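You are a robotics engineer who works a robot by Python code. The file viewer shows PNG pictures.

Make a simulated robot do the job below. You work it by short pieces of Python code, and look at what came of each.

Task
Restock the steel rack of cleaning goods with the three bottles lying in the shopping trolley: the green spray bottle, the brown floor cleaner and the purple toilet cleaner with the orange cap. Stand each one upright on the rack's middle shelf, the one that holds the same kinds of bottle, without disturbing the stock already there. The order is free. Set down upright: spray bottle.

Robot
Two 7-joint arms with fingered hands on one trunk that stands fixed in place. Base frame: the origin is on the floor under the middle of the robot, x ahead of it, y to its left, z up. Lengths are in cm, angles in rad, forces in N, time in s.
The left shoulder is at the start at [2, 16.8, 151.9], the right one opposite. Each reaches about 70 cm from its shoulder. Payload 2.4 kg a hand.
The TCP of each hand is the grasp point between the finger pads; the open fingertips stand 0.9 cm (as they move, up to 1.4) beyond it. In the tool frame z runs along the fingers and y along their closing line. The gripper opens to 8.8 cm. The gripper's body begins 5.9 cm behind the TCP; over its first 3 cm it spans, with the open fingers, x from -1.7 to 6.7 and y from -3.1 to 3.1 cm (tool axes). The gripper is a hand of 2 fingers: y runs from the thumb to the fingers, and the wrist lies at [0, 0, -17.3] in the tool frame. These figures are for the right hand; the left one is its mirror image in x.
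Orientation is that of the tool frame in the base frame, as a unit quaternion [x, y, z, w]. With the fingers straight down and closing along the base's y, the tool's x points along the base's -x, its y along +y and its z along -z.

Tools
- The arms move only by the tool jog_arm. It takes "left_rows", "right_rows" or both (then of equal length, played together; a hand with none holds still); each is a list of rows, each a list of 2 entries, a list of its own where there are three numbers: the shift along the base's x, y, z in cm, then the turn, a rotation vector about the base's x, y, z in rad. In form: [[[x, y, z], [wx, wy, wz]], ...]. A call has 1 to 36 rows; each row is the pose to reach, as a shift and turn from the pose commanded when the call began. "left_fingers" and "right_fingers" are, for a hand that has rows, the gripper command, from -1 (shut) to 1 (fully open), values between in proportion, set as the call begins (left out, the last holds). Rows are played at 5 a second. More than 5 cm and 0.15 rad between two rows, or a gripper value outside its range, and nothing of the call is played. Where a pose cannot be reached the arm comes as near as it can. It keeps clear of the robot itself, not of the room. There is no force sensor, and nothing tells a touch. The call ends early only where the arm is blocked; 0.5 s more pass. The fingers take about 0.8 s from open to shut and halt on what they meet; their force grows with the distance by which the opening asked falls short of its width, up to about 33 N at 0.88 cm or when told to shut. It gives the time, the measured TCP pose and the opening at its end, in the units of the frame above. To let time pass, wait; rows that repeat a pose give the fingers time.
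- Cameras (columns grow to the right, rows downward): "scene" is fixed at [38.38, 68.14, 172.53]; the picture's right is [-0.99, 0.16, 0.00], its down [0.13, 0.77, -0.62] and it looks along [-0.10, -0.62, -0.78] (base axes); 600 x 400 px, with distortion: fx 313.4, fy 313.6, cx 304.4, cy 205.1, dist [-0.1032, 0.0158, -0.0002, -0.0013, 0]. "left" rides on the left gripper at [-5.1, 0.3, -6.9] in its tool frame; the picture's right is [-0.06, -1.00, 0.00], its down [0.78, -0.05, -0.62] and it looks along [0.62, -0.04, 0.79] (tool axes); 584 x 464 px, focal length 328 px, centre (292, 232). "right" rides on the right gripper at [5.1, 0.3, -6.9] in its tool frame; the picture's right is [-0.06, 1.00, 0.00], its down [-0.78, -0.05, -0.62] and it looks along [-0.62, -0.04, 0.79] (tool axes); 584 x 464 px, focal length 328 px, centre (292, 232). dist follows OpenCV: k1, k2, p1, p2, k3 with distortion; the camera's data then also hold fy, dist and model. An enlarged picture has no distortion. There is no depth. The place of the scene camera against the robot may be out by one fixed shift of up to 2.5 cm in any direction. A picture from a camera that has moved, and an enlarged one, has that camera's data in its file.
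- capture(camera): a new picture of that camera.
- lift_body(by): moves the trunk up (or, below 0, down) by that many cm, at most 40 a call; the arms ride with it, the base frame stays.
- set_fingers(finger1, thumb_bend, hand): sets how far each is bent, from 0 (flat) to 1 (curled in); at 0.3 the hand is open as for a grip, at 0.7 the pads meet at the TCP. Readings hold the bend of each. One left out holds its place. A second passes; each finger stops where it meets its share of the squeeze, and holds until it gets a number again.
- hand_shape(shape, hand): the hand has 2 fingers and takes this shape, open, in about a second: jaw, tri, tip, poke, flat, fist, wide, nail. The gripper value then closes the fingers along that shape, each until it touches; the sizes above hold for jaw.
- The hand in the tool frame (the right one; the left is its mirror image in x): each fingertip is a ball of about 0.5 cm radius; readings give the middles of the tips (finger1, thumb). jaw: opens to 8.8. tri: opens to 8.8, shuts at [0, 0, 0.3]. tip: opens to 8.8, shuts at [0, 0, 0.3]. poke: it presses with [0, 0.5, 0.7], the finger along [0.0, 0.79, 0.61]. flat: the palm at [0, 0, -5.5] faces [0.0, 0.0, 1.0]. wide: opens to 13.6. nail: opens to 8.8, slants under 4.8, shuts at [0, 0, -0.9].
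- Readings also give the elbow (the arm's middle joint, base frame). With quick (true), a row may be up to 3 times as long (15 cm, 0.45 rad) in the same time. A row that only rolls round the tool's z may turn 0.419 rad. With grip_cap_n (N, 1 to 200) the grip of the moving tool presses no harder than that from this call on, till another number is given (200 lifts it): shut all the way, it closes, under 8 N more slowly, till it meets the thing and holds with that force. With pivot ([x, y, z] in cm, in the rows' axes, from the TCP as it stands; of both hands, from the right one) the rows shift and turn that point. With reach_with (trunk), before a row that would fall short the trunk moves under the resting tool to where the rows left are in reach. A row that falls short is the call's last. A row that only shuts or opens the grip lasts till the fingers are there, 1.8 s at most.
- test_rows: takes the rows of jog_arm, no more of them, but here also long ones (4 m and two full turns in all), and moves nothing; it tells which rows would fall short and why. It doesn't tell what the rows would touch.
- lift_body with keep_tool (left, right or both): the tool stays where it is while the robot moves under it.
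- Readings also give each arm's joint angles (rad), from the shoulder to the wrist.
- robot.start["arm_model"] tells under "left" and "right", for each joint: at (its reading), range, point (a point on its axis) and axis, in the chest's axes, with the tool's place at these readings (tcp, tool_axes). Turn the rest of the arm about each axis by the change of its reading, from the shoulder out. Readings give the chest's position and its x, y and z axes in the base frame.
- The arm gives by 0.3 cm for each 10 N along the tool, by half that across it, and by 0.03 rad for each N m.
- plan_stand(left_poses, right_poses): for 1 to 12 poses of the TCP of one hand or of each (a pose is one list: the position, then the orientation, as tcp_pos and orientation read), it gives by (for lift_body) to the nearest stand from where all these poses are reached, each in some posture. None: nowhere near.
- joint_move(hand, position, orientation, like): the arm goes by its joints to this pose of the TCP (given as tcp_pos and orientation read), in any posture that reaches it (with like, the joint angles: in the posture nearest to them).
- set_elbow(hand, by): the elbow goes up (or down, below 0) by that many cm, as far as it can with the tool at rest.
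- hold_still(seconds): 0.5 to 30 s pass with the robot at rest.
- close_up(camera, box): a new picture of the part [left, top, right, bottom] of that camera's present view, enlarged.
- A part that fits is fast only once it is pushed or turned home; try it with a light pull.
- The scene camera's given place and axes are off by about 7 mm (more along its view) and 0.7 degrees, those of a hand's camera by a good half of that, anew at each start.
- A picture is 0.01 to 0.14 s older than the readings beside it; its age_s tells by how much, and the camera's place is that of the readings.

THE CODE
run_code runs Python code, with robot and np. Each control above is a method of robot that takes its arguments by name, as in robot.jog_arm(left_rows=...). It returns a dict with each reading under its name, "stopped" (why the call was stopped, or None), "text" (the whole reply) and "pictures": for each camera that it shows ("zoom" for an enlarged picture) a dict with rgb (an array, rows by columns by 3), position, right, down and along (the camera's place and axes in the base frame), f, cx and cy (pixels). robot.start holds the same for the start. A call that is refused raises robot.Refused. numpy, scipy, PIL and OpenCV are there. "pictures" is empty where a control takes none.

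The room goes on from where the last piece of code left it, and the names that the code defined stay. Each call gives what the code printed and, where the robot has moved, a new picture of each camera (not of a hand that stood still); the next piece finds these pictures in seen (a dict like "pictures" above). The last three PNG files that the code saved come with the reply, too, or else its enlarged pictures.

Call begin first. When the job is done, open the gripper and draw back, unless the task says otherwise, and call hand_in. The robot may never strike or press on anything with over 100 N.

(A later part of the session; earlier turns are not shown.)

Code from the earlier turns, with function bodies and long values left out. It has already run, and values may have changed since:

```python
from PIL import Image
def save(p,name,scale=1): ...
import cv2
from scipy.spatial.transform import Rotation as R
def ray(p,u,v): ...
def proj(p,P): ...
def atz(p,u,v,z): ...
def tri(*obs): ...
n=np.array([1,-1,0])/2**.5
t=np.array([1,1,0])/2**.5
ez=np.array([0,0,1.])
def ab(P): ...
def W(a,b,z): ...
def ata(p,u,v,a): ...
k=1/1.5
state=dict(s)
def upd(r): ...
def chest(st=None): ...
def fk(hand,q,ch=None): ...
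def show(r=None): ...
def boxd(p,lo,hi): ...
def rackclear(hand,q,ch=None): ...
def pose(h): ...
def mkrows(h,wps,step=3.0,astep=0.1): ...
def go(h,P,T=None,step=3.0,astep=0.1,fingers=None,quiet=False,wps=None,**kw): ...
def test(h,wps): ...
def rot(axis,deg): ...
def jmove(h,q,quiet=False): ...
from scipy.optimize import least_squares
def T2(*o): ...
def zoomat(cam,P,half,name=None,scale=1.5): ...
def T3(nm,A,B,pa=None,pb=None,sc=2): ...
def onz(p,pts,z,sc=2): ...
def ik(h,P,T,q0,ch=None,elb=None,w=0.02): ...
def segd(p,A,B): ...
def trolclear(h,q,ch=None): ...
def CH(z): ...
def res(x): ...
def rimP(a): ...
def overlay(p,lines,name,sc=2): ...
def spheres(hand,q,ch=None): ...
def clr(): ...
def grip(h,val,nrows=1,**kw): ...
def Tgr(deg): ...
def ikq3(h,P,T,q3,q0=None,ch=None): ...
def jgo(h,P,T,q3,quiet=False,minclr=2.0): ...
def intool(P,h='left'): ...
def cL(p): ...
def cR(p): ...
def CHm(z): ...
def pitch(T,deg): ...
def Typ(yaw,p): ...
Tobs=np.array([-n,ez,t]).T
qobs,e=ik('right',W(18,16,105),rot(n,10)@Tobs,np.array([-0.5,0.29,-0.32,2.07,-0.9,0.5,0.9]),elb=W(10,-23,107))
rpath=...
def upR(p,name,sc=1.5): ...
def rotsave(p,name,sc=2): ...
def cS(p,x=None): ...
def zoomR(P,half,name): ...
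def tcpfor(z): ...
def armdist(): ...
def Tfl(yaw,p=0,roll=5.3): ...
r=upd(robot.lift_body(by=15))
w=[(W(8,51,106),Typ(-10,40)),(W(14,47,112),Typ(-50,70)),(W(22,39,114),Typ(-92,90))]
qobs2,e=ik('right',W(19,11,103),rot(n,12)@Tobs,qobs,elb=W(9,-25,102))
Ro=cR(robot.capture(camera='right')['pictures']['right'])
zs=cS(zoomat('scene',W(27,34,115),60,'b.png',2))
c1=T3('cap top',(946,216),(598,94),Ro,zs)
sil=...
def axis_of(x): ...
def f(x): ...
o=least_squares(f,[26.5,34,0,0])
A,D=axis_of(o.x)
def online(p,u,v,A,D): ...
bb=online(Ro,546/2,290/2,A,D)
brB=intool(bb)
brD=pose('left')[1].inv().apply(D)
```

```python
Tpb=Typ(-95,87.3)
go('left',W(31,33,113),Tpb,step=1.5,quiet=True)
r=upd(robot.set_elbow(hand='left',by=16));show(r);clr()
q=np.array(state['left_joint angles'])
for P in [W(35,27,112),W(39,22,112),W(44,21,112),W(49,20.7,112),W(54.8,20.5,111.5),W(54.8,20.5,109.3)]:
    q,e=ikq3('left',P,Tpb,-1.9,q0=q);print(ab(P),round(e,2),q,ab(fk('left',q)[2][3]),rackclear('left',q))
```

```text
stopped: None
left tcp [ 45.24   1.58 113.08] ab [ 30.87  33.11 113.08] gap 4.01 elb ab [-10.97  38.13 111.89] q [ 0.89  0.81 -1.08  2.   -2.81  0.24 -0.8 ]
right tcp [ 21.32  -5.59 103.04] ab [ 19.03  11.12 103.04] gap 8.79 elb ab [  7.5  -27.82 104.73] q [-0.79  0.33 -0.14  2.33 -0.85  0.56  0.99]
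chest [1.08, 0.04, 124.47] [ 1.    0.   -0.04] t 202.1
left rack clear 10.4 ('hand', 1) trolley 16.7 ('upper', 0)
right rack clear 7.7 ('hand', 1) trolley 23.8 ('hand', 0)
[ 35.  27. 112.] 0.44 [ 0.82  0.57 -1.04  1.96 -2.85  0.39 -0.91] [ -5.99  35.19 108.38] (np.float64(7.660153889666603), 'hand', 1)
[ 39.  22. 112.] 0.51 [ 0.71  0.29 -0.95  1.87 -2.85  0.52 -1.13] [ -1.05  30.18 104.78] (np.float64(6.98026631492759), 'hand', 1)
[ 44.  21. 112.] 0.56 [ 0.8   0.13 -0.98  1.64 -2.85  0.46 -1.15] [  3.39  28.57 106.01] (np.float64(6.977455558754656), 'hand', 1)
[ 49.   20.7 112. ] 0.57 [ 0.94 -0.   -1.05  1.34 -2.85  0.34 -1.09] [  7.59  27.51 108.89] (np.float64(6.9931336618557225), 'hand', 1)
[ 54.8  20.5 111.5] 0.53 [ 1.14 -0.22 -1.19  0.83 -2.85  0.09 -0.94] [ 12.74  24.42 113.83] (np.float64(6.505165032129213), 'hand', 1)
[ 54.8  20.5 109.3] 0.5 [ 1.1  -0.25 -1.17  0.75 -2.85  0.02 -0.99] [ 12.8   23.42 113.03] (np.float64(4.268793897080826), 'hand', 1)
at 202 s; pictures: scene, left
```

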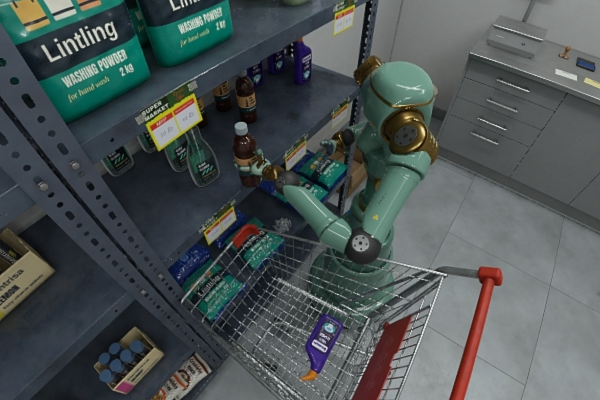

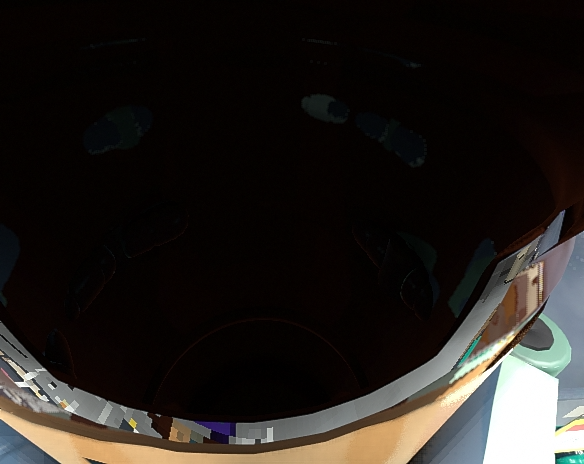

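```python
q=np.array([0.74,1.18,-0.96,2.08,-2.25,-0.05,-1.26])
for P,q3 in [(W(20,42,114),-1.0),(W(20,42,114),-1.3),(W(20,42,114),-1.7),(W(26,36,113),-1.9),(W(31,31,112),-1.9),(W(35,27,112),-1.9),(W(39,22,112),-1.9),(W(44,21,112),-1.9),(W(49,20.7,112),-1.9),(W(54.8,20.5,111.5),-1.9),(W(54.8,20.5,109.3),-1.9)]:
    q,e=ikq3('left',P,Tpb,q3,q0=q);print(ab(P),round(e,2),q,ab(fk('left',q)[2][3]),round(rackclear('left',q)[0],1))
print(test('left',[(W(20,43,114),Tpb)]))
```

```text
[ 20.  42. 114.] 0.22 [ 0.99  1.28 -1.22  1.95 -2.85 -0.24 -0.56] [-21.29  37.73 119.34] 15.8
[ 20.  42. 114.] 0.0 [ 1.07  1.28 -1.3   1.95 -2.82 -0.25 -0.57] [-21.17  37.89 119.86] 15.8
[ 20.  42. 114.] 0.0 [ 1.41  1.29 -1.7   1.95 -2.44 -0.3  -0.91] [-20.7   38.43 122.13] 15.8
[ 26.  36. 113.] 0.0 [ 1.54  1.06 -1.9   2.03 -1.3  -0.32 -2.03] [-14.61  40.31 122.51] 11.8
[ 31.  31. 112.] 0.0 [ 1.51  0.82 -1.9   2.02 -0.86 -0.47 -2.46] [ -8.33  40.61 121.55] 9.4
[ 35.  27. 112.] 0.0 [ 1.51  0.62 -1.9   1.97 -0.66 -0.58 -2.61] [ -3.    39.75 121.33] 7.5
[ 39.  22. 112.] 0.0 [ 1.51  0.4  -1.9   1.88 -0.52 -0.7  -2.7 ] [  2.7   37.52 121.17] 6.9
[ 44.  21. 112.] 0.0 [ 1.53  0.22 -1.9   1.65 -0.51 -0.64 -2.62] [  6.74  34.95 121.42] 6.9
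[ 49.   20.7 112. ] 0.0 [ 1.52  0.05 -1.9   1.35 -0.56 -0.53 -2.51] [ 10.16  31.77 121.28] 6.9
[ 54.8  20.5 111.5] 0.0 [ 1.46 -0.21 -1.9   0.85 -0.85 -0.33 -2.17] [ 13.96  25.95 119.88] 6.4
[ 54.8  20.5 109.3] 0.0 [ 1.4  -0.23 -1.9   0.77 -1.01 -0.33 -2.05] [ 14.04  25.08 118.3 ] 4.2
every row is in reach
left fingertips at the last pose, as now bent (base frame): [[46.6, 17.8, 114.0], [42.8, 14.5, 114.0]]
at 202 s; pictures: scene
```

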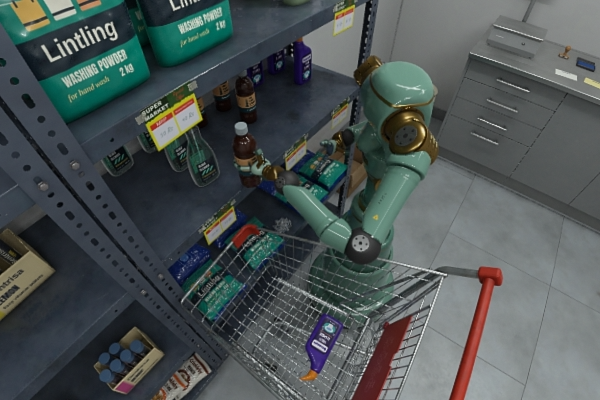

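```python
def pathcheck(h,qB,qA=None,N=6):
    qA=np.array(state[h+'_joint angles']) if qA is None else qA
    T0=fk(h,qA)[1]
    for u in np.linspace(0,1,N):
        q=qA+(qB-qA)*u;tcp,T,pts,_=fk(h,q)
        print('  ',ab(tcp),'up',ab(-T[:,0]),'elb',ab(pts[3]),round(rackclear(h,q)[0],1),round(trolclear(h,q)[0],1))
qB,e=ikq3('left',W(27,35,113.5),Tpb,-1.9,q0=[1.54,1.06,-1.9,2.03,-1.3,-0.32,-2.03]);print(qB,e)
pathcheck('left',qB)
def jgoq(h,P,T,q3,q0=None,minclr=2):
    q,e=ikq3(h,P,T,q3,q0=q0);assert e<0.3 and rackclear(h,q)[0]>minclr,(e,q,rackclear(h,q))
    r=upd(robot.joint_move(hand=h,position=np.array(P).tolist(),orientation=R.from_matrix(T).as_quat().tolist(),like=q.tolist()))
    qq=np.array(state[h+'_joint angles'])
    print(r.get('stopped'),'tcp',ab(state[h+'_tcp_pos']),'gap',state[h+'_finger_gap'],'q',qq,'elb',ab(state[h+'_elbow']),'rack',round(rackclear(h,qq)[0],1),'arms',round(armdist()[0],1))
```

```text
[ 1.55  1.02 -1.9   2.05 -1.14 -0.33 -2.17] 2.1212569424116317e-12
   [ 30.9   32.55 113.19] up [ 0.05 -0.    1.  ] elb [-11.08  37.8  112.11] 10.4 16.7
   [ 30.35  29.82 112.95] up [ 0.07 -0.03  1.  ] elb [-11.05  38.82 114.35] 10.6 19.0
   [ 29.49  28.68 113.13] up [ 0.06 -0.03  1.  ] elb [-11.3   39.59 116.58] 10.9 21.0
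   [ 28.7   29.22 113.52] up [ 0.04 -0.01  1.  ] elb [-11.81  40.12 118.75] 11.4 21.8
   [ 27.98  31.39 113.76] up [ 0.03 -0.    1.  ] elb [-12.57  40.42 120.81] 11.9 21.7
   [ 27.   35.  113.5] up [ 0.05 -0.    1.  ] elb [-13.56  40.49 122.7 ] 12.0 21.6
at 202 s; pictures: none, as the robot has not moved
```

```python
jgoq('left',W(27,35,113.5),Tpb,-1.9,q0=qB)
for P in [W(33,28,112.5),W(39,22,112),W(47,20.8,112),W(54.5,20.5,111.8)]:
    jgoq('left',P,Tpb,-1.9)
upd(robot.hold_still(seconds=0.5))
Ro=cR(robot.capture(camera='right')['pictures']['right'])
zr=zoomR(W(52,20.5,106),110,'a.png')
zs=cS(zoomat('scene',W(52,20.5,108),60,'b.png',1.5))
```

```text
None tcp [ 27.11  35.14 113.45] gap 4.01 q [ 1.5   1.03 -1.84  2.06 -1.09 -0.31 -2.25] elb [-13.56  40.76 121.75] rack 12.1 arms 19.2
None tcp [ 33.05  27.96 112.47] gap 4.01 q [ 1.54  0.7  -1.93  2.04 -0.7  -0.58 -2.58] elb [ -4.83  40.68 122.22] rack 9.1 arms 14.8
None tcp [ 39.05  22.01 112.05] gap 4.01 q [ 1.53  0.38 -1.93  1.89 -0.53 -0.73 -2.67] elb [  3.09  37.68 121.8 ] rack 7.1 arms 9.4
None tcp [ 46.97  20.89 111.98] gap 4.01 q [ 1.52  0.12 -1.9   1.5  -0.52 -0.59 -2.59] elb [  8.79  33.55 121.46] rack 7.1 arms 11.8
None tcp [ 54.51  20.41 111.74] gap 4.01 q [ 1.49 -0.18 -1.92  0.94 -0.73 -0.37 -2.27] elb [ 13.72  26.93 120.68] rack 6.8 arms 14.2
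at 211 s; pictures: scene, left, a.png, b.png
```

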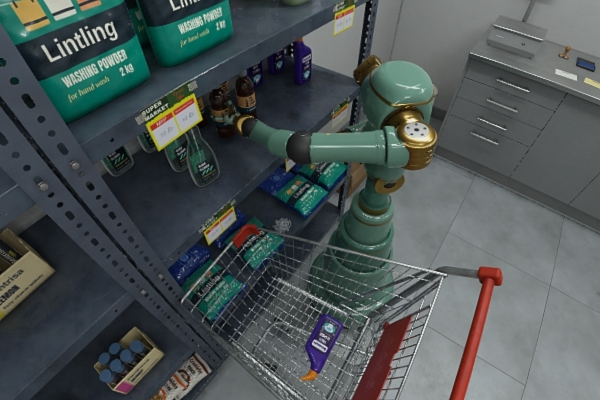

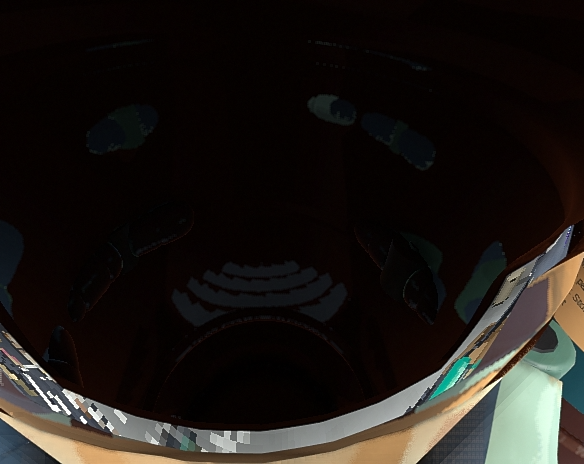

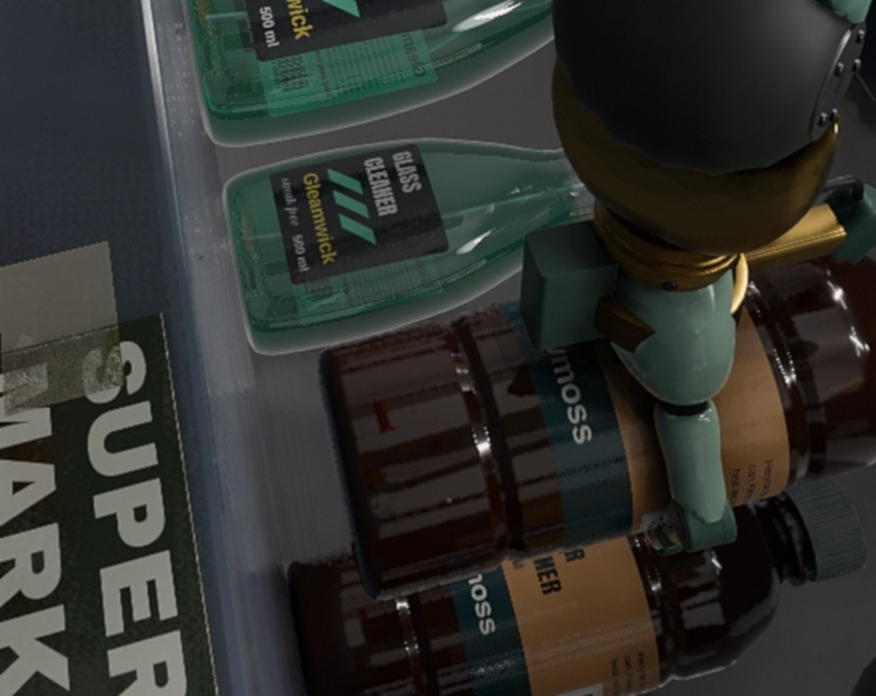

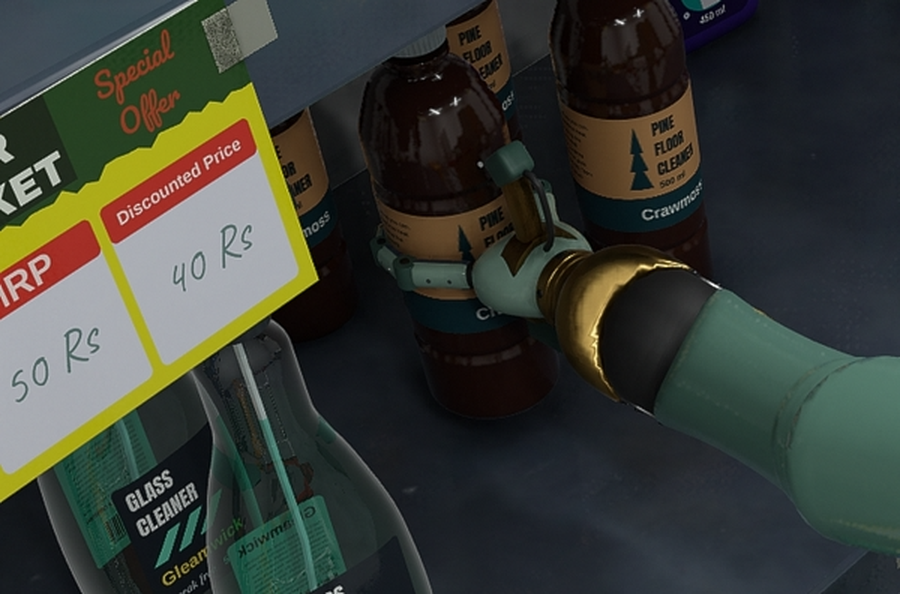

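```python
P,Q=pose('left');A=P+Q.apply(brB);D=Q.apply(brD);print('pred base',ab(A),ab(D))
print('base seen',ab(online(zr,341*k,474*k,A,D)),'stock base',ab(ata(zr,297*k,660*k,69.8)),ab(ata(zr,234*k,268*k,73)))
Z=[]
def trackshot():
    return robot.close_up(camera='right',box=[250,360,350,440])['pictures']['zoom']['rgb']
for z in (110.3,109.8,109.4,109.0):
    go('left',W(54.5,20.5,z),Tpb,step=0.3,quiet=True)
    Z.append(trackshot());print(z,ab(state['left_tcp_pos']),state['left_finger_gap'],np.array(state['left_joint angles']))
Image.fromarray(np.vstack([np.hstack(Z[:2]),np.hstack(Z[2:])]).astype(np.uint8)).save('a.png')
zs=cS(zoomat('scene',W(52,20.5,108),60,'b.png',1.5))
```

```text
pred base [ 52.03  21.08 103.25] [0.01 0.01 1.  ]
base seen [ 52.03  21.08 103.03] stock base [ 69.8   22.58 100.65] [ 73.    40.97 100.67]
110.3 [ 54.55  20.4  110.31] 4.01 [ 1.44 -0.18 -1.9   0.91 -0.81 -0.37 -2.23]
109.8 [ 54.35  20.59 109.77] 4.01 [ 1.42 -0.18 -1.89  0.89 -0.87 -0.37 -2.21]
109.4 [ 54.37  20.41 109.57] 4.01 [ 1.4  -0.2  -1.87  0.85 -0.92 -0.35 -2.17]
109.0 [ 54.58  20.54 109.5 ] 3.92 [ 1.4  -0.21 -1.87  0.82 -0.93 -0.33 -2.16]
at 215 s; pictures: scene, left, a.png, b.png
```

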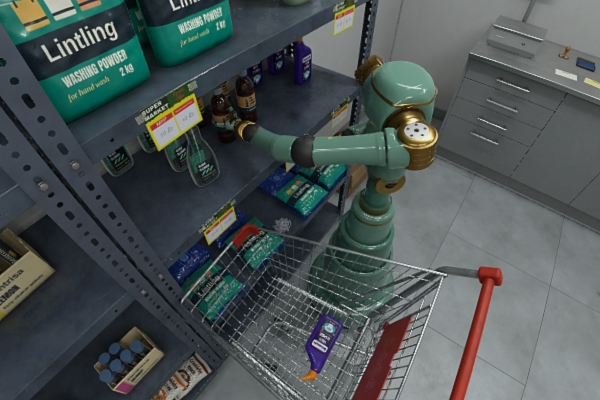

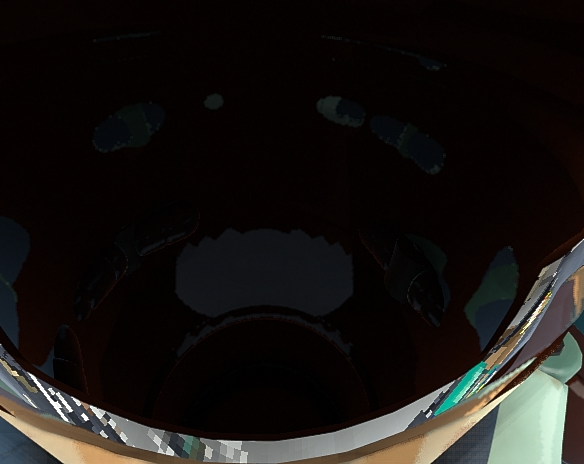

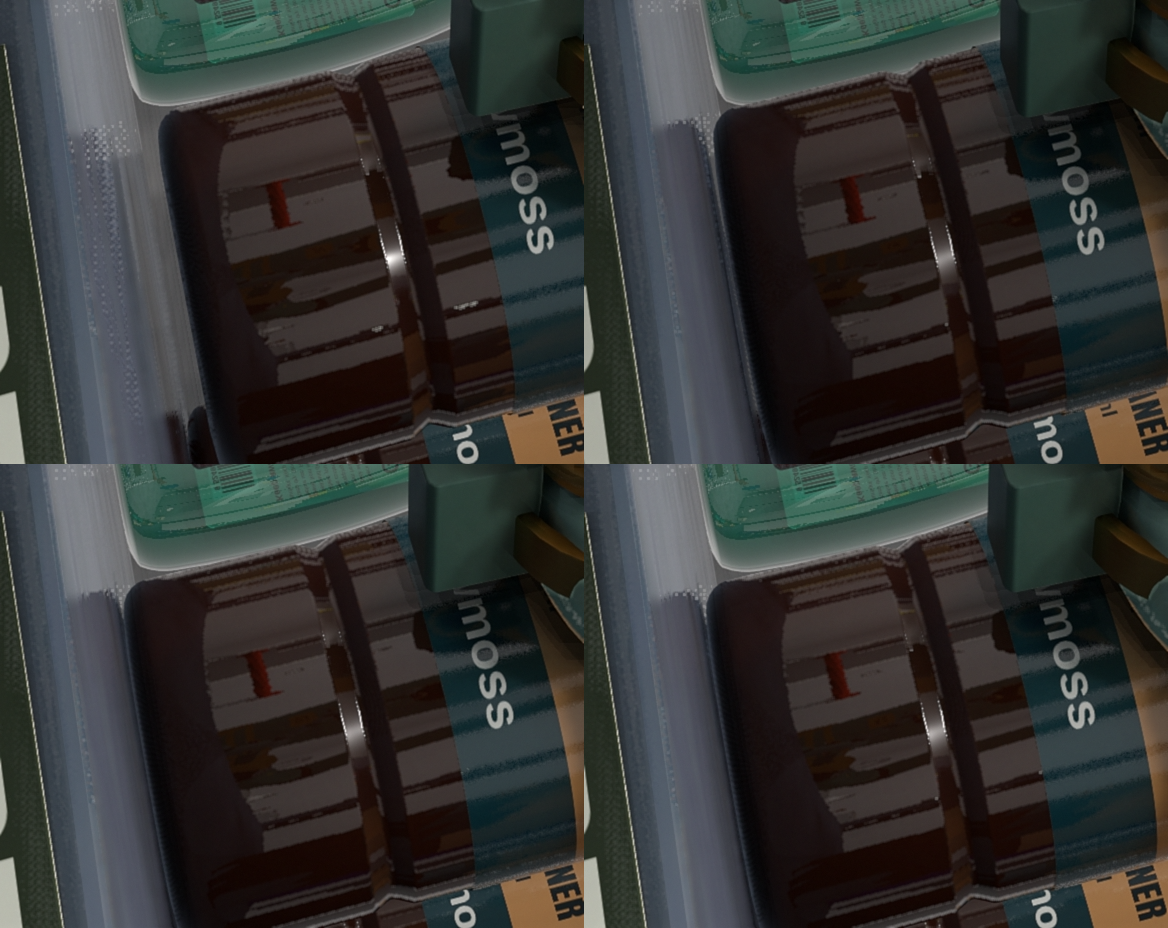

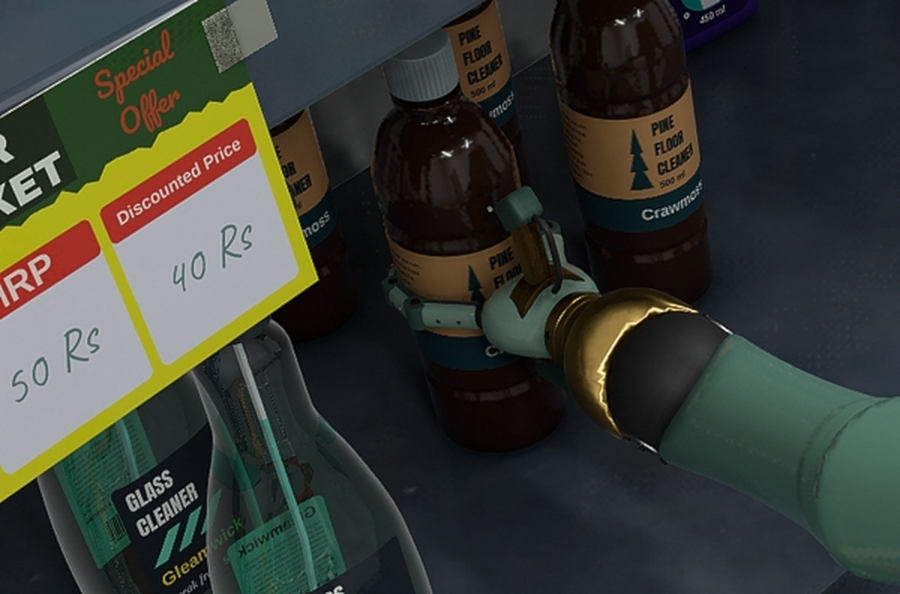

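```python
upd(robot.jog_arm(left_rows=[[[0,0,0.4],[0,0,0]]]))
for v in (-0.2,0.05,0.4):
    r=grip('left',v);print(r['left_finger_gap'],r['left_fingertips'],ab(r['left_tcp_pos']))
zs=cS(zoomat('scene',W(52,20.5,108),60,'a.png',1.5))
P,Q=pose('left');d=Q.as_matrix()[:,2].copy();d[2]=0
go('left',P-d*9+ez*1.0,None,step=0.8);clr();print(armdist())
zs=cS(zoomat('scene',W(52,20.5,108),60,'b.png',1.5))
```

```text
5.26 [[0.05, 2.74, 0.28], [0.06, -2.94, 0.35]] [ 54.74  20.53 109.07]
7.82 [[-0.05, 4.5, 0.25], [-0.07, -4.21, 0.32]] [ 54.77  20.51 109.05]
9.36 [[-0.03, 5.42, 0.11], [0.07, -5.25, 0.08]] [ 54.77  20.51 109.05]
stopped: None
left tcp [ 47.36 -17.19 110.26] ab [ 45.64  21.33 110.26] gap 9.06 elb ab [  8.34  33.92 121.86] q [ 1.55  0.14 -2.    1.54 -0.59 -0.66 -2.46]
right tcp [ 21.28  -5.77 103.02] ab [ 19.13  10.97 103.02] gap 8.79 elb ab [  7.26 -27.67 105.3 ] q [-0.79  0.33 -0.14  2.33 -0.85  0.56  0.99]
chest [1.19, -0.07, 124.64] [ 1.    0.   -0.04] t 223.1
left rack clear 5.4 ('hand', 1) trolley 25.0 ('fore2', 0)
right rack clear 7.5 ('hand', 1) trolley 23.8 ('hand', 0)
(np.float64(10.976254825572148), 'fore2', 'hand')
at 223 s; pictures: scene, left, a.png, b.png
```

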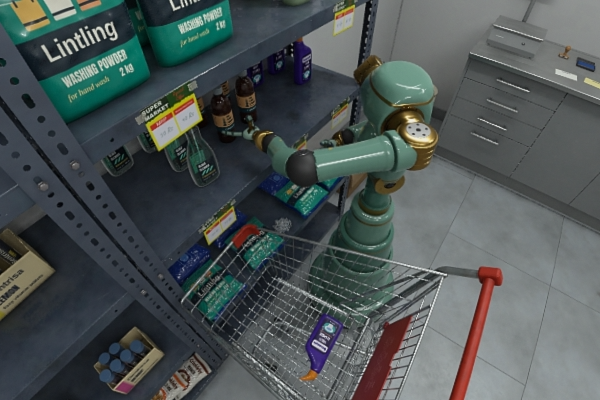

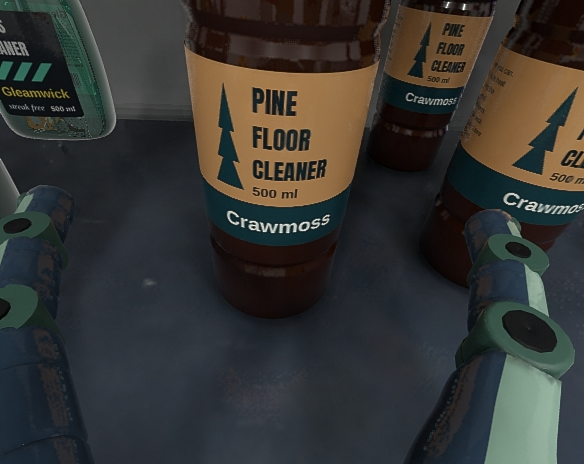

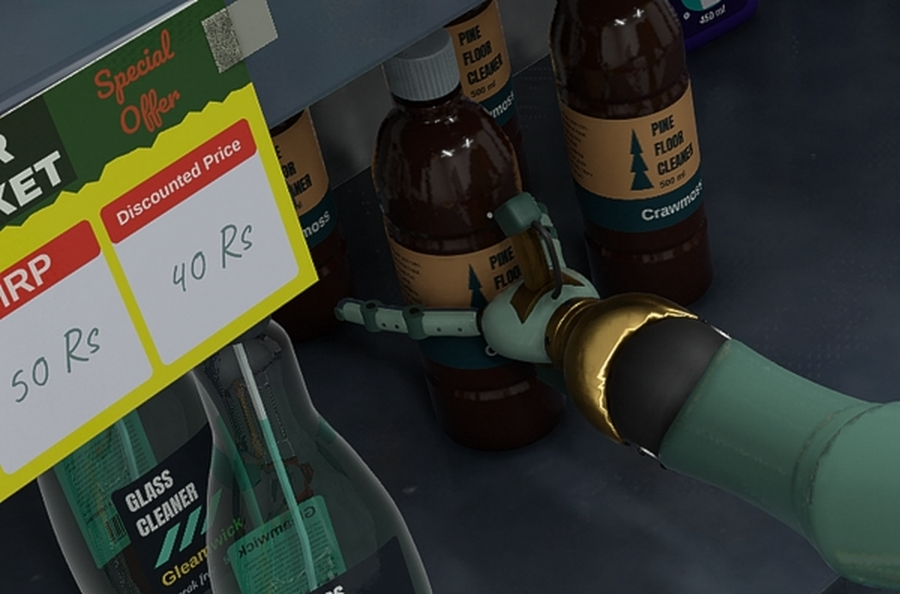

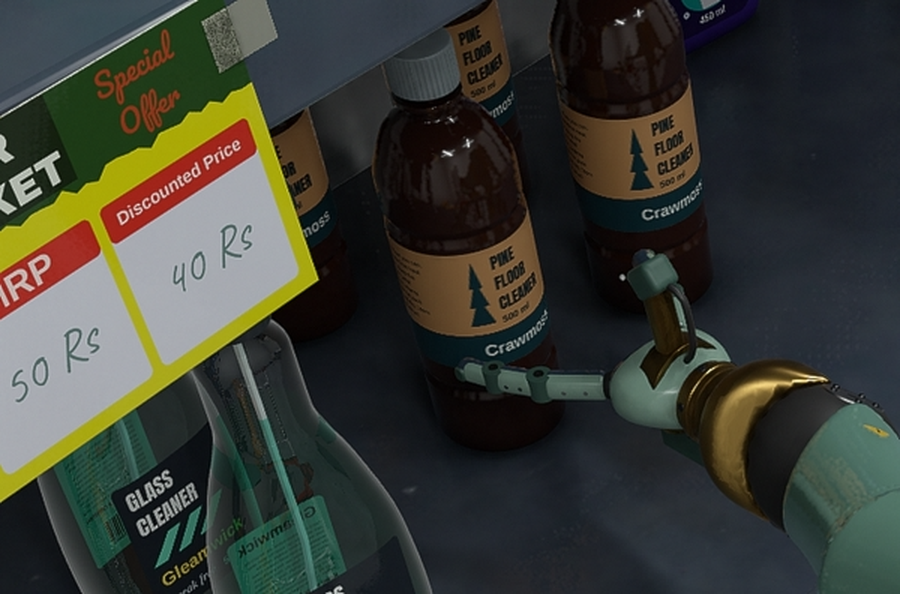

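```python
for P in [W(37,24,112.5),W(27,35,114)]:
    jgoq('left',P,Tpb,-1.9)
ims=[]
def hub(p,u,v,x):
    P,Q=pose('left');o,d=ray(p,u,v);o=Q.inv().apply(o-P);d=Q.inv().apply(d);return o+d*(x-o[0])/d[0]
def rect(z,N=400):
    P,Q=pose('left');ys=np.linspace(-6,6,N);zs=np.linspace(3,-9,N)
    g=np.array([[proj(z,P+Q.apply([0,y,zz])) for y in ys[[-1,0]]] for zz in zs[[0,-1]]]).reshape(4,2)
    H=cv2.getPerspectiveTransform(np.float32(g),np.float32([[0,0],[N,0],[0,N],[N,N]]))
    im=cv2.warpPerspective(z['rgb'].astype(np.uint8),H,(N,N))
    for f in state['left_fingertips']: cv2.circle(im,(int((6-f[1])/12*N),int((3-f[2])/12*N)),int(.5/12*N),(255,255,0),1)
    return im
cam=[]
for f1,th in [(0.8,0.5),(0.9,0.5),(1.0,0.5)]:
    r=upd(robot.set_fingers(finger1=f1,thumb_bend=th,hand='left'));print(f1,th,r['left_bend'],r['left_fingertips'],r['left_finger_gap'])
    ims.append(rect(cS(zoomat('scene',pose('left')[0]-n*3,35))));cam.append(robot.capture(camera='left')['pictures']['left']['rgb'][120:,:][:, 50:450])
Image.fromarray(np.vstack([np.hstack(ims),np.hstack(cam)]).astype(np.uint8)).save('a.png')
```

```text
None tcp [ 36.99  24.05 112.45] gap 9.06 q [ 1.52  0.5  -1.9   1.96 -0.55 -0.68 -2.69] elb [  0.23  38.98 121.35] rack 7.6 arms 11.1
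None tcp [ 27.08  35.09 113.95] gap 9.06 q [ 1.5   1.03 -1.83  2.07 -1.07 -0.31 -2.26] elb [-14.1  40.5 122.2] rack 12.6 arms 19.3
0.8 0.5 [0.8, 0.49] [[0.01, -0.52, -0.48], [-0.01, -2.82, 0.29]] 0.88
0.9 0.5 [0.9, 0.4] [[-0.07, -1.18, -1.72], [-0.01, -2.82, 0.29]] 1.03
1.0 0.5 [1.0, 0.38] [[0.1, -1.44, -2.94], [-0.01, -2.52, 0.14]] 1.75
at 230 s; pictures: scene, left, a.png
```

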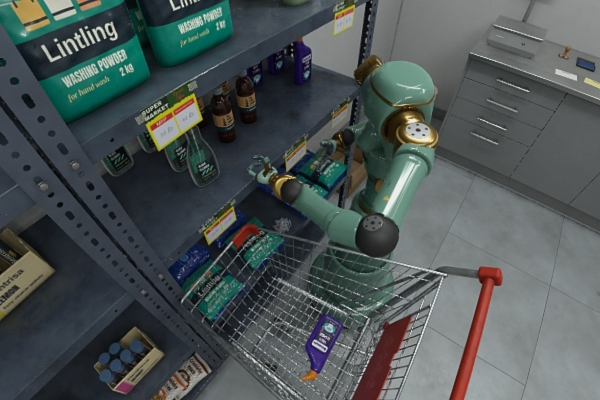

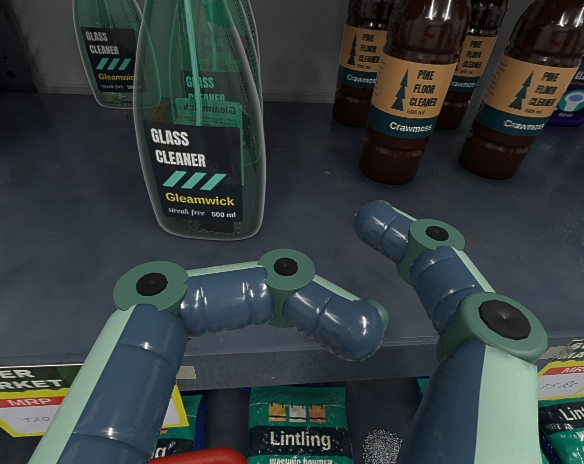

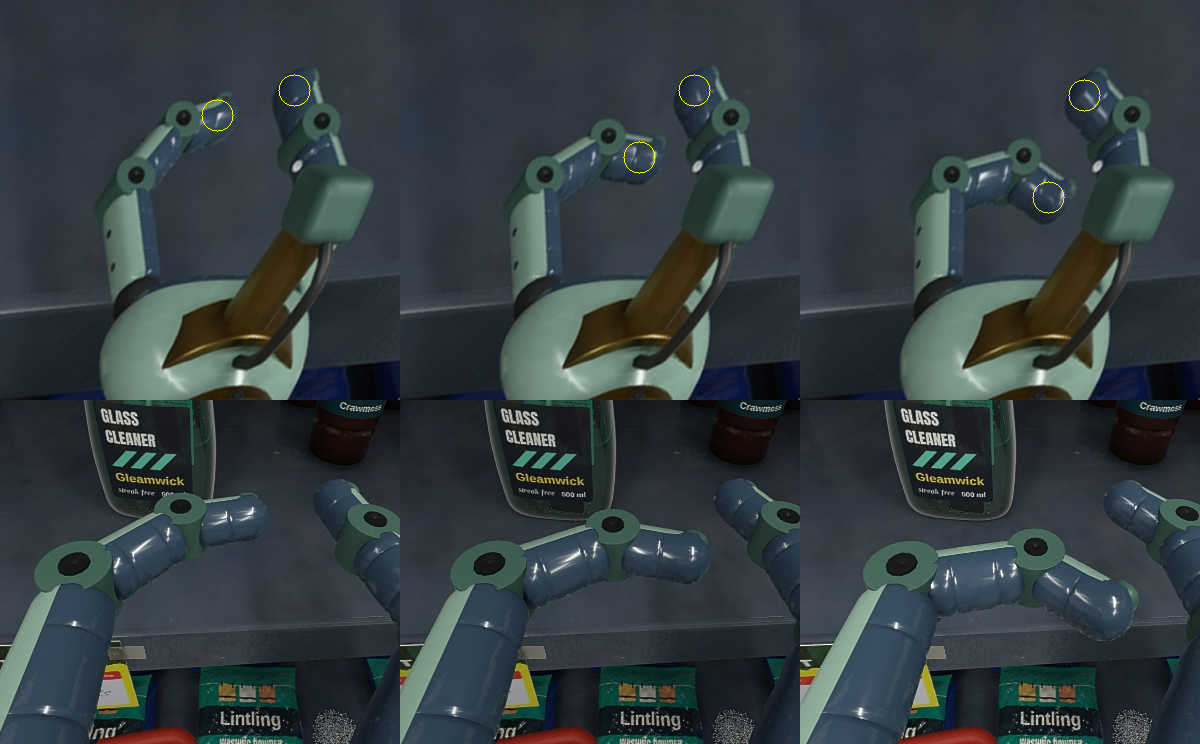

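```python
r=grip('left',0.1);print(r['left_shape'],r['left_finger_gap'])
yp=5.6
Pc=W(-13.6,59.2,59.4)
for pt in (10,20,28):
  for z in (109,106,103):
    T=Tfl(yp,pt);q,e=ikq3('left',Pc+T[:,2]*1.2,T,-2.4,q0=[1.3,0.8,-2.3,1,-1.5,0.5,0],ch=CHm(z));print(pt,z,round(e,2),q,ab(fk('left',q,CHm(z))[2][3]),trolclear('left',q,CHm(z)))
for a,b in [(47,-3),(47,-8),(47,-12),(51,-5),(44,-12)]:
  for yw in (-95,-110,-125):
    best=None
    for z in (136,130,124):
      for q3 in (-1.6,-2.0):
        q,e=ikq3('left',W(a,b,120.6),Typ(yw,90),q3,q0=[1.5,-0.2,-1.9,1.3,-0.5,-0.7,-2.5],ch=CHm(z))
        if best is None or e<best[0]-1e-3: best=(e,z,q)
    print(a,b,yw,round(best[0],2),best[1],best[2])
```

```text
wide 7.44
10 109 1.38 [ 0.83  0.74 -2.4   0.21  0.06  0.59 -1.72] [-11.69  35.67  91.74] (np.float64(-0.7309326336625159), 'upper', 0)
10 106 0.0 [ 1.03  0.88 -2.4   0.49 -0.11  0.53 -1.68] [-12.77  38.56  92.76] (np.float64(0.260986305820758), 'upper', 0)
10 103 0.0 [ 1.26  1.06 -2.4   0.83 -0.48  0.42 -1.45] [-15.22  40.38  94.54] (np.float64(0.5915656067875883), 'upper', 0)
20 109 0.0 [ 0.83  0.75 -2.4   0.3   0.15  0.37 -1.81] [-11.89  35.76  91.89] (np.float64(-0.6214592450537233), 'upper', 0)
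20 106 0.0 [ 1.12  0.98 -2.4   0.8  -0.34  0.16 -1.51] [-14.42  39.38  95.14] (np.float64(1.7268158865319831), 'upper', 0)
20 103 0.0 [ 1.3   1.13 -2.4   1.03 -1.16  0.15 -0.82] [-16.65  40.25  95.61] (np.float64(1.0029815273428477), 'upper', 0)
28 109 0.0 [ 0.92  0.84 -2.4   0.6  -2.22 -0.06  0.49] [-12.86  37.24  94.14] (np.float64(1.268317797391047), 'upper', 0)
28 106 0.06 [ 1.1   1.02 -2.35  0.92 -2.85  0.09  0.95] [-15.27  39.29  95.45] (np.float64(1.8165103224902337), 'upper', 0)
28 103 0.0 [ 1.29  1.15 -2.4   1.13 -2.72  0.17  0.73] [-17.19  40.09  95.7 ] (np.float64(0.9850265703739014), 'upper', 0)
47 -3 -95 1.1 136 [ 1.09 -0.39 -1.76  1.32 -0.55 -0.88 -2.99]
47 -3 -110 0.01 124 [ 1.58 -0.34 -1.67  1.49 -0.13 -0.7  -2.99]
47 -3 -125 0.0 136 [ 1.08 -0.29 -1.6   1.2  -1.03 -0.13 -2.6 ]
47 -8 -95 4.4 136 [ 1.01 -0.39 -1.75  1.35 -0.65 -0.82 -2.99]
47 -8 -110 2.0 136 [ 1.04 -0.39 -1.71  1.28 -0.64 -0.56 -2.99]
47 -8 -125 0.55 130 [ 1.28 -0.39 -1.65  1.28 -0.44 -0.29 -2.99]
47 -12 -95 7.11 136 [ 0.92 -0.39 -1.73  1.36 -0.75 -0.76 -2.99]
47 -12 -110 4.81 136 [ 0.97 -0.39 -1.7   1.31 -0.72 -0.53 -2.99]
47 -12 -125 3.38 136 [ 0.99 -0.39 -1.64  1.24 -0.72 -0.24 -2.99]
51 -5 -95 4.63 136 [ 1.05 -0.39 -1.68  1.22 -0.62 -0.69 -2.99]
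51 -5 -110 2.48 124 [ 1.55 -0.39 -1.65  1.31 -0.17 -0.54 -2.99]
51 -5 -125 1.35 124 [ 1.51 -0.39 -1.59  1.17 -0.24 -0.17 -2.99]
44 -12 -95 5.83 136 [ 0.91 -0.39 -1.78  1.42 -0.75 -0.87 -2.99]
44 -12 -110 3.29 136 [ 0.98 -0.39 -1.76  1.39 -0.69 -0.65 -2.99]
44 -12 -125 1.44 136 [ 1.01 -0.39 -1.7   1.31 -0.69 -0.33 -2.99]
at 231 s; pictures: scene, left
```

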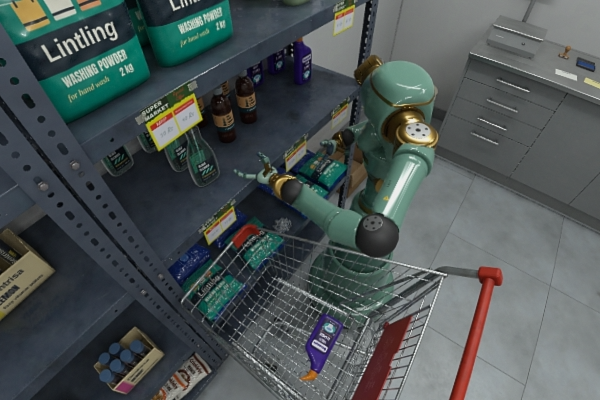

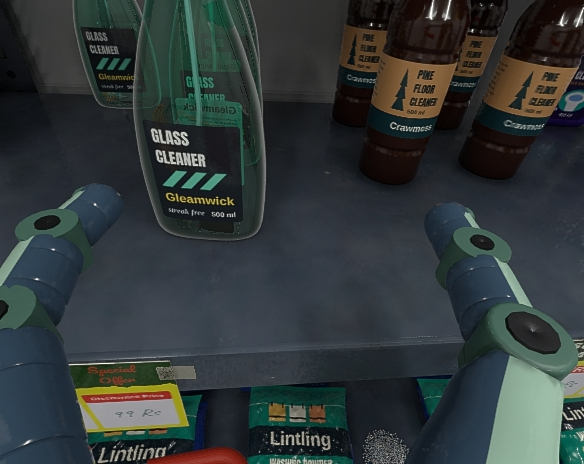

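```python
for q in (rpath[3],rpath[2],rpath[1],rpath[0]):
    jmove('right',q)
pu_base=np.array([-9.05,39.2]);pu_dir=np.array([-np.sin(np.radians(yp)),np.cos(np.radians(yp))])
Gp=pu_base+pu_dir*9.2;Pp=W(*Gp,59.6);Tu=Tfl(yp,0);print(Gp)
w=[(W(17,44,114),Typ(-85,80)),(W(8,50,108),Typ(-35,45)),(W(0,49,96),Tfl(yp,10))]
print(test('left',w))
go('left',None,wps=w,step=2.5,astep=0.1,fingers=0.55);clr()
r=upd(robot.set_elbow(hand='left',by=10));show(r)
```

```text
right jmove None [-0.57  0.27 -0.33  1.84 -0.69  0.36  0.8 ] err 0.012 elb [  9.21 -23.51 101.51] tcp [20.05 14.19 87.49]
right jmove None [-0.61  0.22 -0.26  1.57 -0.59  0.06  0.69] err 0.19 elb [  7.87 -23.14 101.62] tcp [21.46  5.32 73.64]
right jmove None [-0.69  0.25 -0.14  1.39 -0.1  -0.3   0.21] err 0.016 elb [  7.38 -25.18 103.1 ] tcp [ 19.83 -10.95  65.1 ]
right jmove None [-0.74  0.28 -0.01  1.27  0.02 -0.56 -0.  ] err 0.02 elb [  7.94 -26.54 104.19] tcp [ 18.34 -24.53  64.02]
[-9.95 48.36]
every row is in reach
left fingertips at the last pose, as now bent (base frame): [[31.4, 37.3, 95.4], [38.1, 31.8, 96.1]]
stopped: None
left tcp [34.57 34.53 96.01] ab [ 0.03 48.86 96.01] gap 10.45 elb ab [-23.87  36.05 118.32] q [ 0.58  1.34 -0.81  1.9  -1.99  1.28 -0.15]
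right tcp [ -4.28 -30.27  64.2 ] ab [ 18.38 -24.43  64.2 ] gap 8.79 elb ab [  7.78 -26.81 104.24] q [-0.75  0.28 -0.01  1.3   0.02 -0.57 -0.  ]
chest [1.02, 0.09, 124.25] [ 1.    0.   -0.04] t 242.5
left rack clear 25.0 ('hand', 1) trolley 14.0 ('upper', 4)
right rack clear 8.7 ('hand', 7) trolley 49.9 ('upper', 0)
stopped: None
left tcp [34.51 34.45 96.02] ab [ 0.04 48.76 96.02] gap 10.45 elb ab [-21.68  38.61 125.72] q [ 2.    1.3  -2.46  1.89 -1.82  0.94 -0.02]
right tcp [ -4.28 -30.29  64.22] ab [ 18.39 -24.44  64.22] gap 8.79 elb ab [  7.79 -26.64 103.88] q [-0.74  0.28 -0.01  1.28  0.02 -0.56 -0.  ]
chest [1.07, 0.13, 124.51] [ 1.    0.   -0.04] t 244.8
at 245 s; pictures: scene, right, left
```

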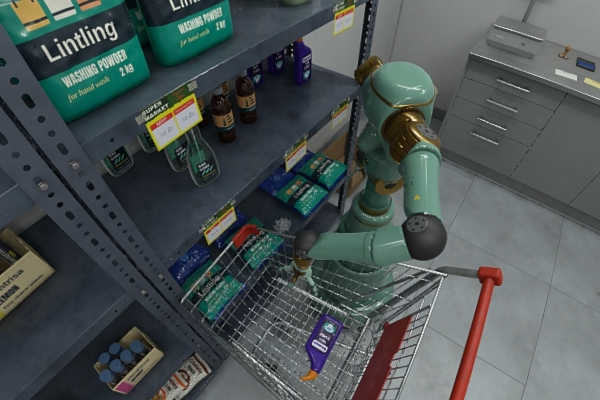

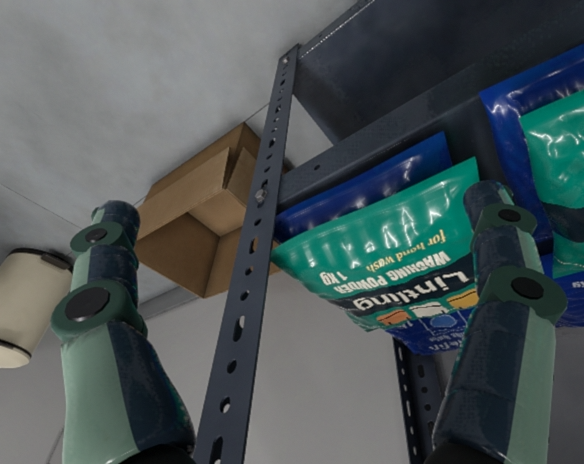

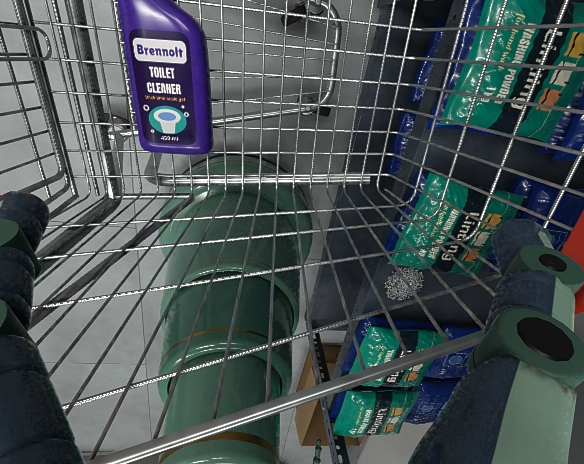

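```python
r=upd(robot.lift_body(by=-7));show(r);clr()
r=upd(robot.set_elbow(hand='left',by=8))
r=upd(robot.lift_body(by=-6));show(r);clr()
for d in (16,8,0):
    q,e=ikq3('left',Pp-Tu[:,2]*d,Tu,-2.35,q0=[1.3,1.0,-2.3,1.2,-1.2,0.4,-0.5]);print(d,e,q,ab(fk('left',q)[2][3]),trolclear('left',q))
```

```text
stopped: None
left tcp [34.62 34.55 89.04] ab [ 0.05 48.91 89.04] gap 10.45 elb ab [-23.45  37.59 114.41] q [ 1.18  1.41 -1.49  1.92 -1.93  1.14 -0.09]
right tcp [ -4.4  -30.26  57.19] ab [ 18.29 -24.51  57.19] gap 8.79 elb ab [  7.93 -26.34  96.97] q [-0.73  0.28 -0.01  1.27  0.02 -0.55  0.01]
chest [1.74, 0.09, 117.42] [ 1.    0.   -0.06] t 246.2
left rack clear 25.1 ('hand', 1) trolley 12.3 ('upper', 4)
right rack clear 8.6 ('hand', 7) trolley 45.8 ('upper', 0)
stopped: None
left tcp [34.68 34.52 83.15] ab [ 0.11 48.93 83.15] gap 10.45 elb ab [-23.29  37.75 109.04] q [ 1.24  1.43 -1.54  1.94 -1.94  1.13 -0.07]
right tcp [ -4.39 -30.32  51.03] ab [ 18.34 -24.54  51.03] gap 8.79 elb ab [  8.1  -25.85  91.2 ] q [-0.71  0.28 -0.01  1.26  0.01 -0.53  0.01]
chest [2.24, 0.1, 111.65] [ 1.    0.   -0.09] t 249.2
left rack clear 26.3 ('hand', 1) trolley 8.5 ('upper', 3)
right rack clear 8.9 ('hand', 7) trolley 42.7 ('upper', 0)
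16 3.225489389192778e-14 [ 1.69  1.55 -2.35  1.67 -1.58  0.76 -0.58] [-26.26  35.45 109.75] (np.float64(5.029136311442992), 'fore', 3)
8 2.881737982801343e-14 [ 1.35  1.25 -2.35  1.4  -1.32  0.43 -0.68] [-20.24  38.76 106.6 ] (np.float64(7.091395218653933), 'fore', 3)
0 2.5585103228064386e-14 [ 1.04  0.93 -2.35  0.97 -0.56  0.31 -1.27] [-14.26  38.39  99.72] (np.float64(5.72310251748034), 'upper', 0)
at 249 s; pictures: scene, right, left
```

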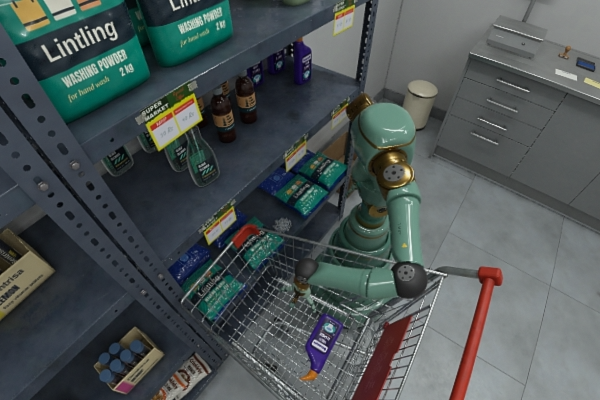

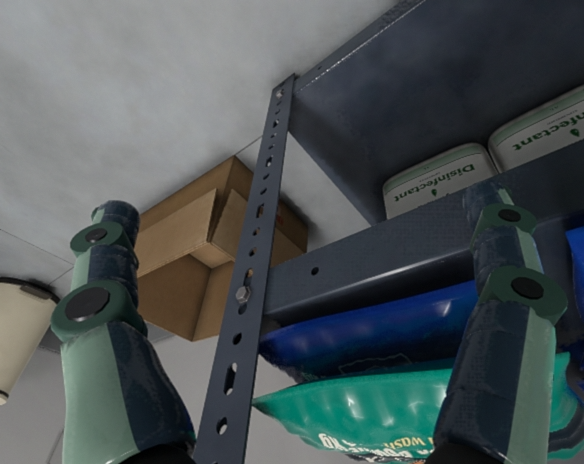

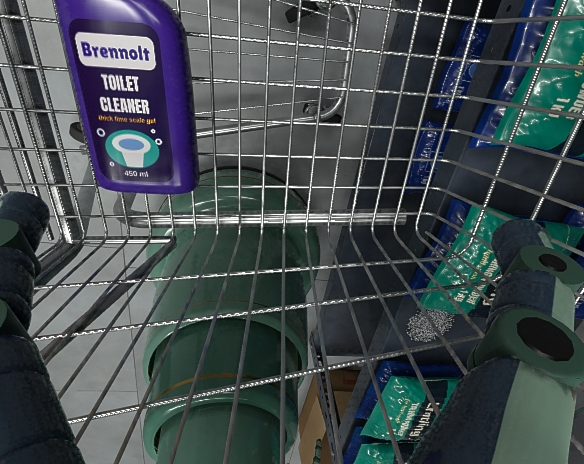

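```python
jgo('left',W(-4,48.6,75),Tu,-2.2)
jgo('left',Pp-Tu[:,2]*6.5,Tu,-2.4)
p=cL(robot.capture(camera='left')['pictures']['left']);PU0=p
overlay(p,[[Pp+Tu@np.array([0,y,0]) for y in(-4.35,4.35)]]+[[Pp+Tu@np.array([x,y,-1]) for x in(-3,9.2)] for y in (-4.35,4.35)]+[[Pp+Tu@np.array([x,0,-2.4]) for x in(-3,9.2)]],'a.png')
```

```text
None tcp [-3.93 48.68 74.9 ] gap 10.45 q [ 1.46  1.37 -2.07  1.68 -1.67  0.8  -0.35] elb [-21.85  38.38 108.54] clr 8.6 chest z 111.49
None tcp [-10.56  48.2   66.11] gap 10.45 q [ 1.14  1.26 -2.1   1.38 -1.42  0.45 -0.65] elb [-20.87  38.46 104.74] clr 6.2 chest z 111.49
at 252 s; pictures: scene, left, a.png
```

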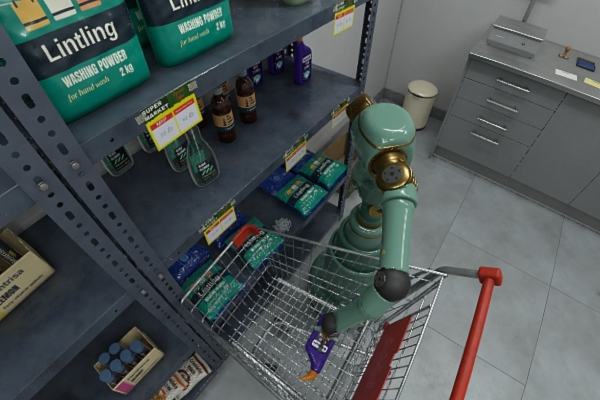

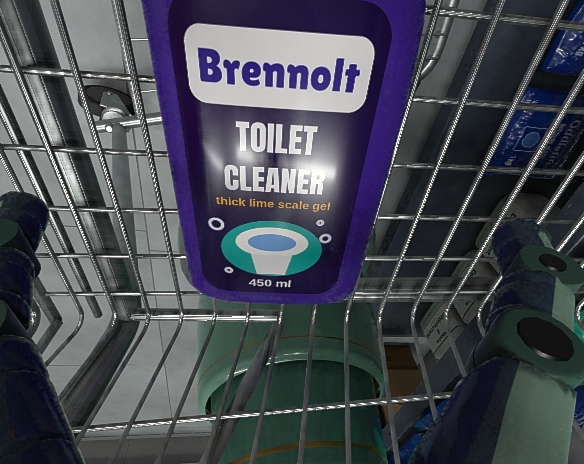

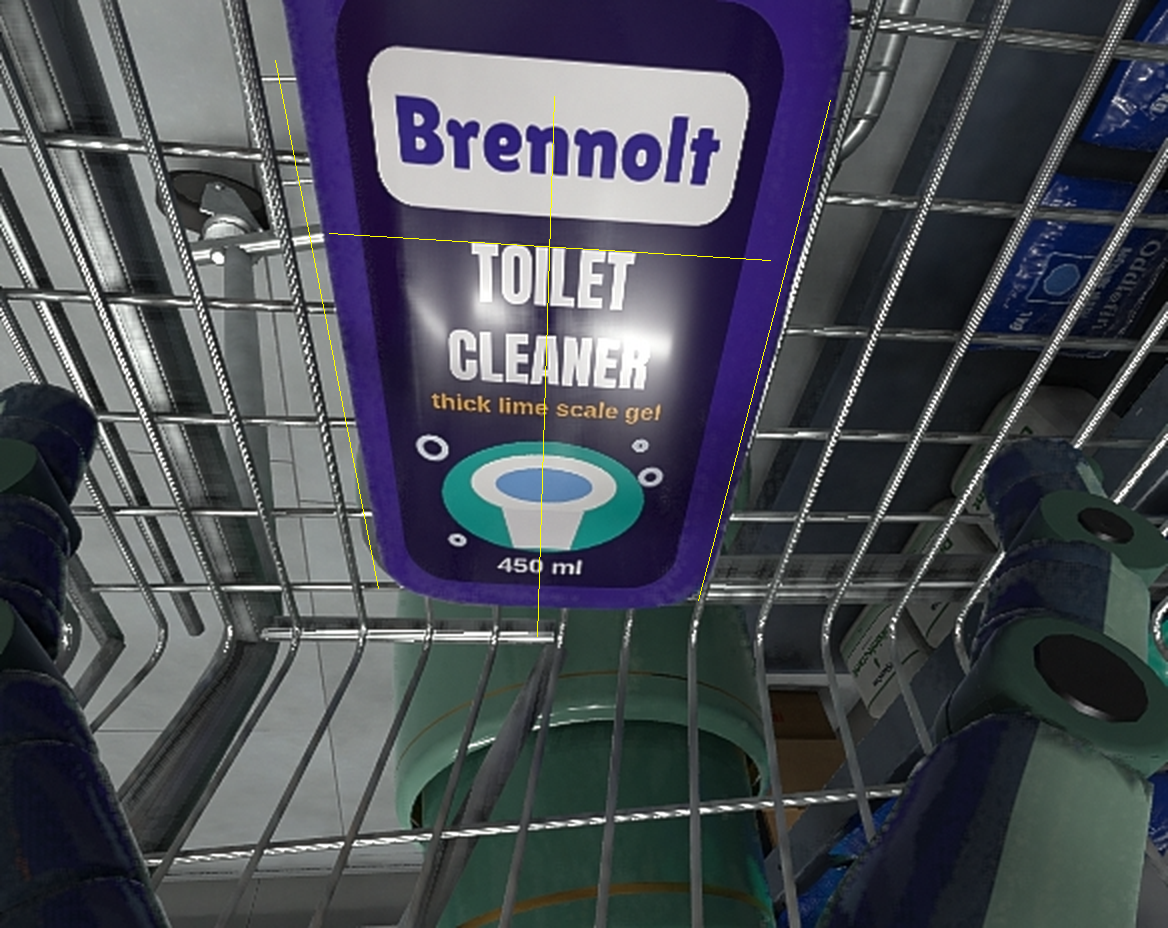

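```python
Pp2=Pp+Tu@np.array([0,-0.2,0])
jgo('left',Pp2-Tu[:,2]*0.3,Tu,-2.45)
cap=lambda: robot.capture(camera='left')['pictures']['left']
I=[cap()]
r=grip('left',-1);print(r['left_finger_gap'],r['left_fingertips'],r['left_bend'],ab(r['left_tcp_pos']));I.append(cap())
go('left',pose('left')[0]-Tu[:,2]*1.5,None,step=0.5);print(state['left_fingertips']);I.append(cap())
upd(robot.hold_still(seconds=2));print(state['left_finger_gap'],state['left_fingertips']);I.append(cap())
Image.fromarray(np.vstack([np.hstack([i['rgb'] for i in I[:2]]),np.hstack([i['rgb'] for i in I[2:]])]).astype(np.uint8)).save('a.png')
zs=zoomat('scene',Pp,45,'b.png',1.5)
```

```text
None tcp [-9.73 48.32 59.91] gap 10.45 q [ 1.09  0.95 -2.42  1.03 -0.55  0.28 -1.26] elb [-14.15  39.05 100.16] clr 6.4 chest z 111.6
8.45 [[-0.05, 4.74, 0.42], [0.04, -4.54, 0.41]] [0.32, 0.32] [-9.79 48.32 59.96]
stopped: None
left tcp [27.13 41.17 61.35] ab [-9.93 48.3  61.35] gap 8.09 elb ab [-15.22  39.56 102.15] q [ 1.17  1.   -2.45  1.13 -0.7   0.27 -1.12]
right tcp [ -4.22 -30.28  51.  ] ab [ 18.43 -24.4   51.  ] gap 8.79 elb ab [  8.21 -26.    91.14] q [-0.71  0.28 -0.01  1.26  0.01 -0.52  0.01]
chest [2.4, 0.08, 111.57] [ 1.   -0.   -0.09] t 256.0
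[[-0.06, 4.92, 0.35], [-0.04, -4.43, 0.39]]
8.08 [[-0.06, 4.92, 0.35], [-0.04, -4.43, 0.39]]
at 258 s; pictures: scene, left, a.png, b.png
```

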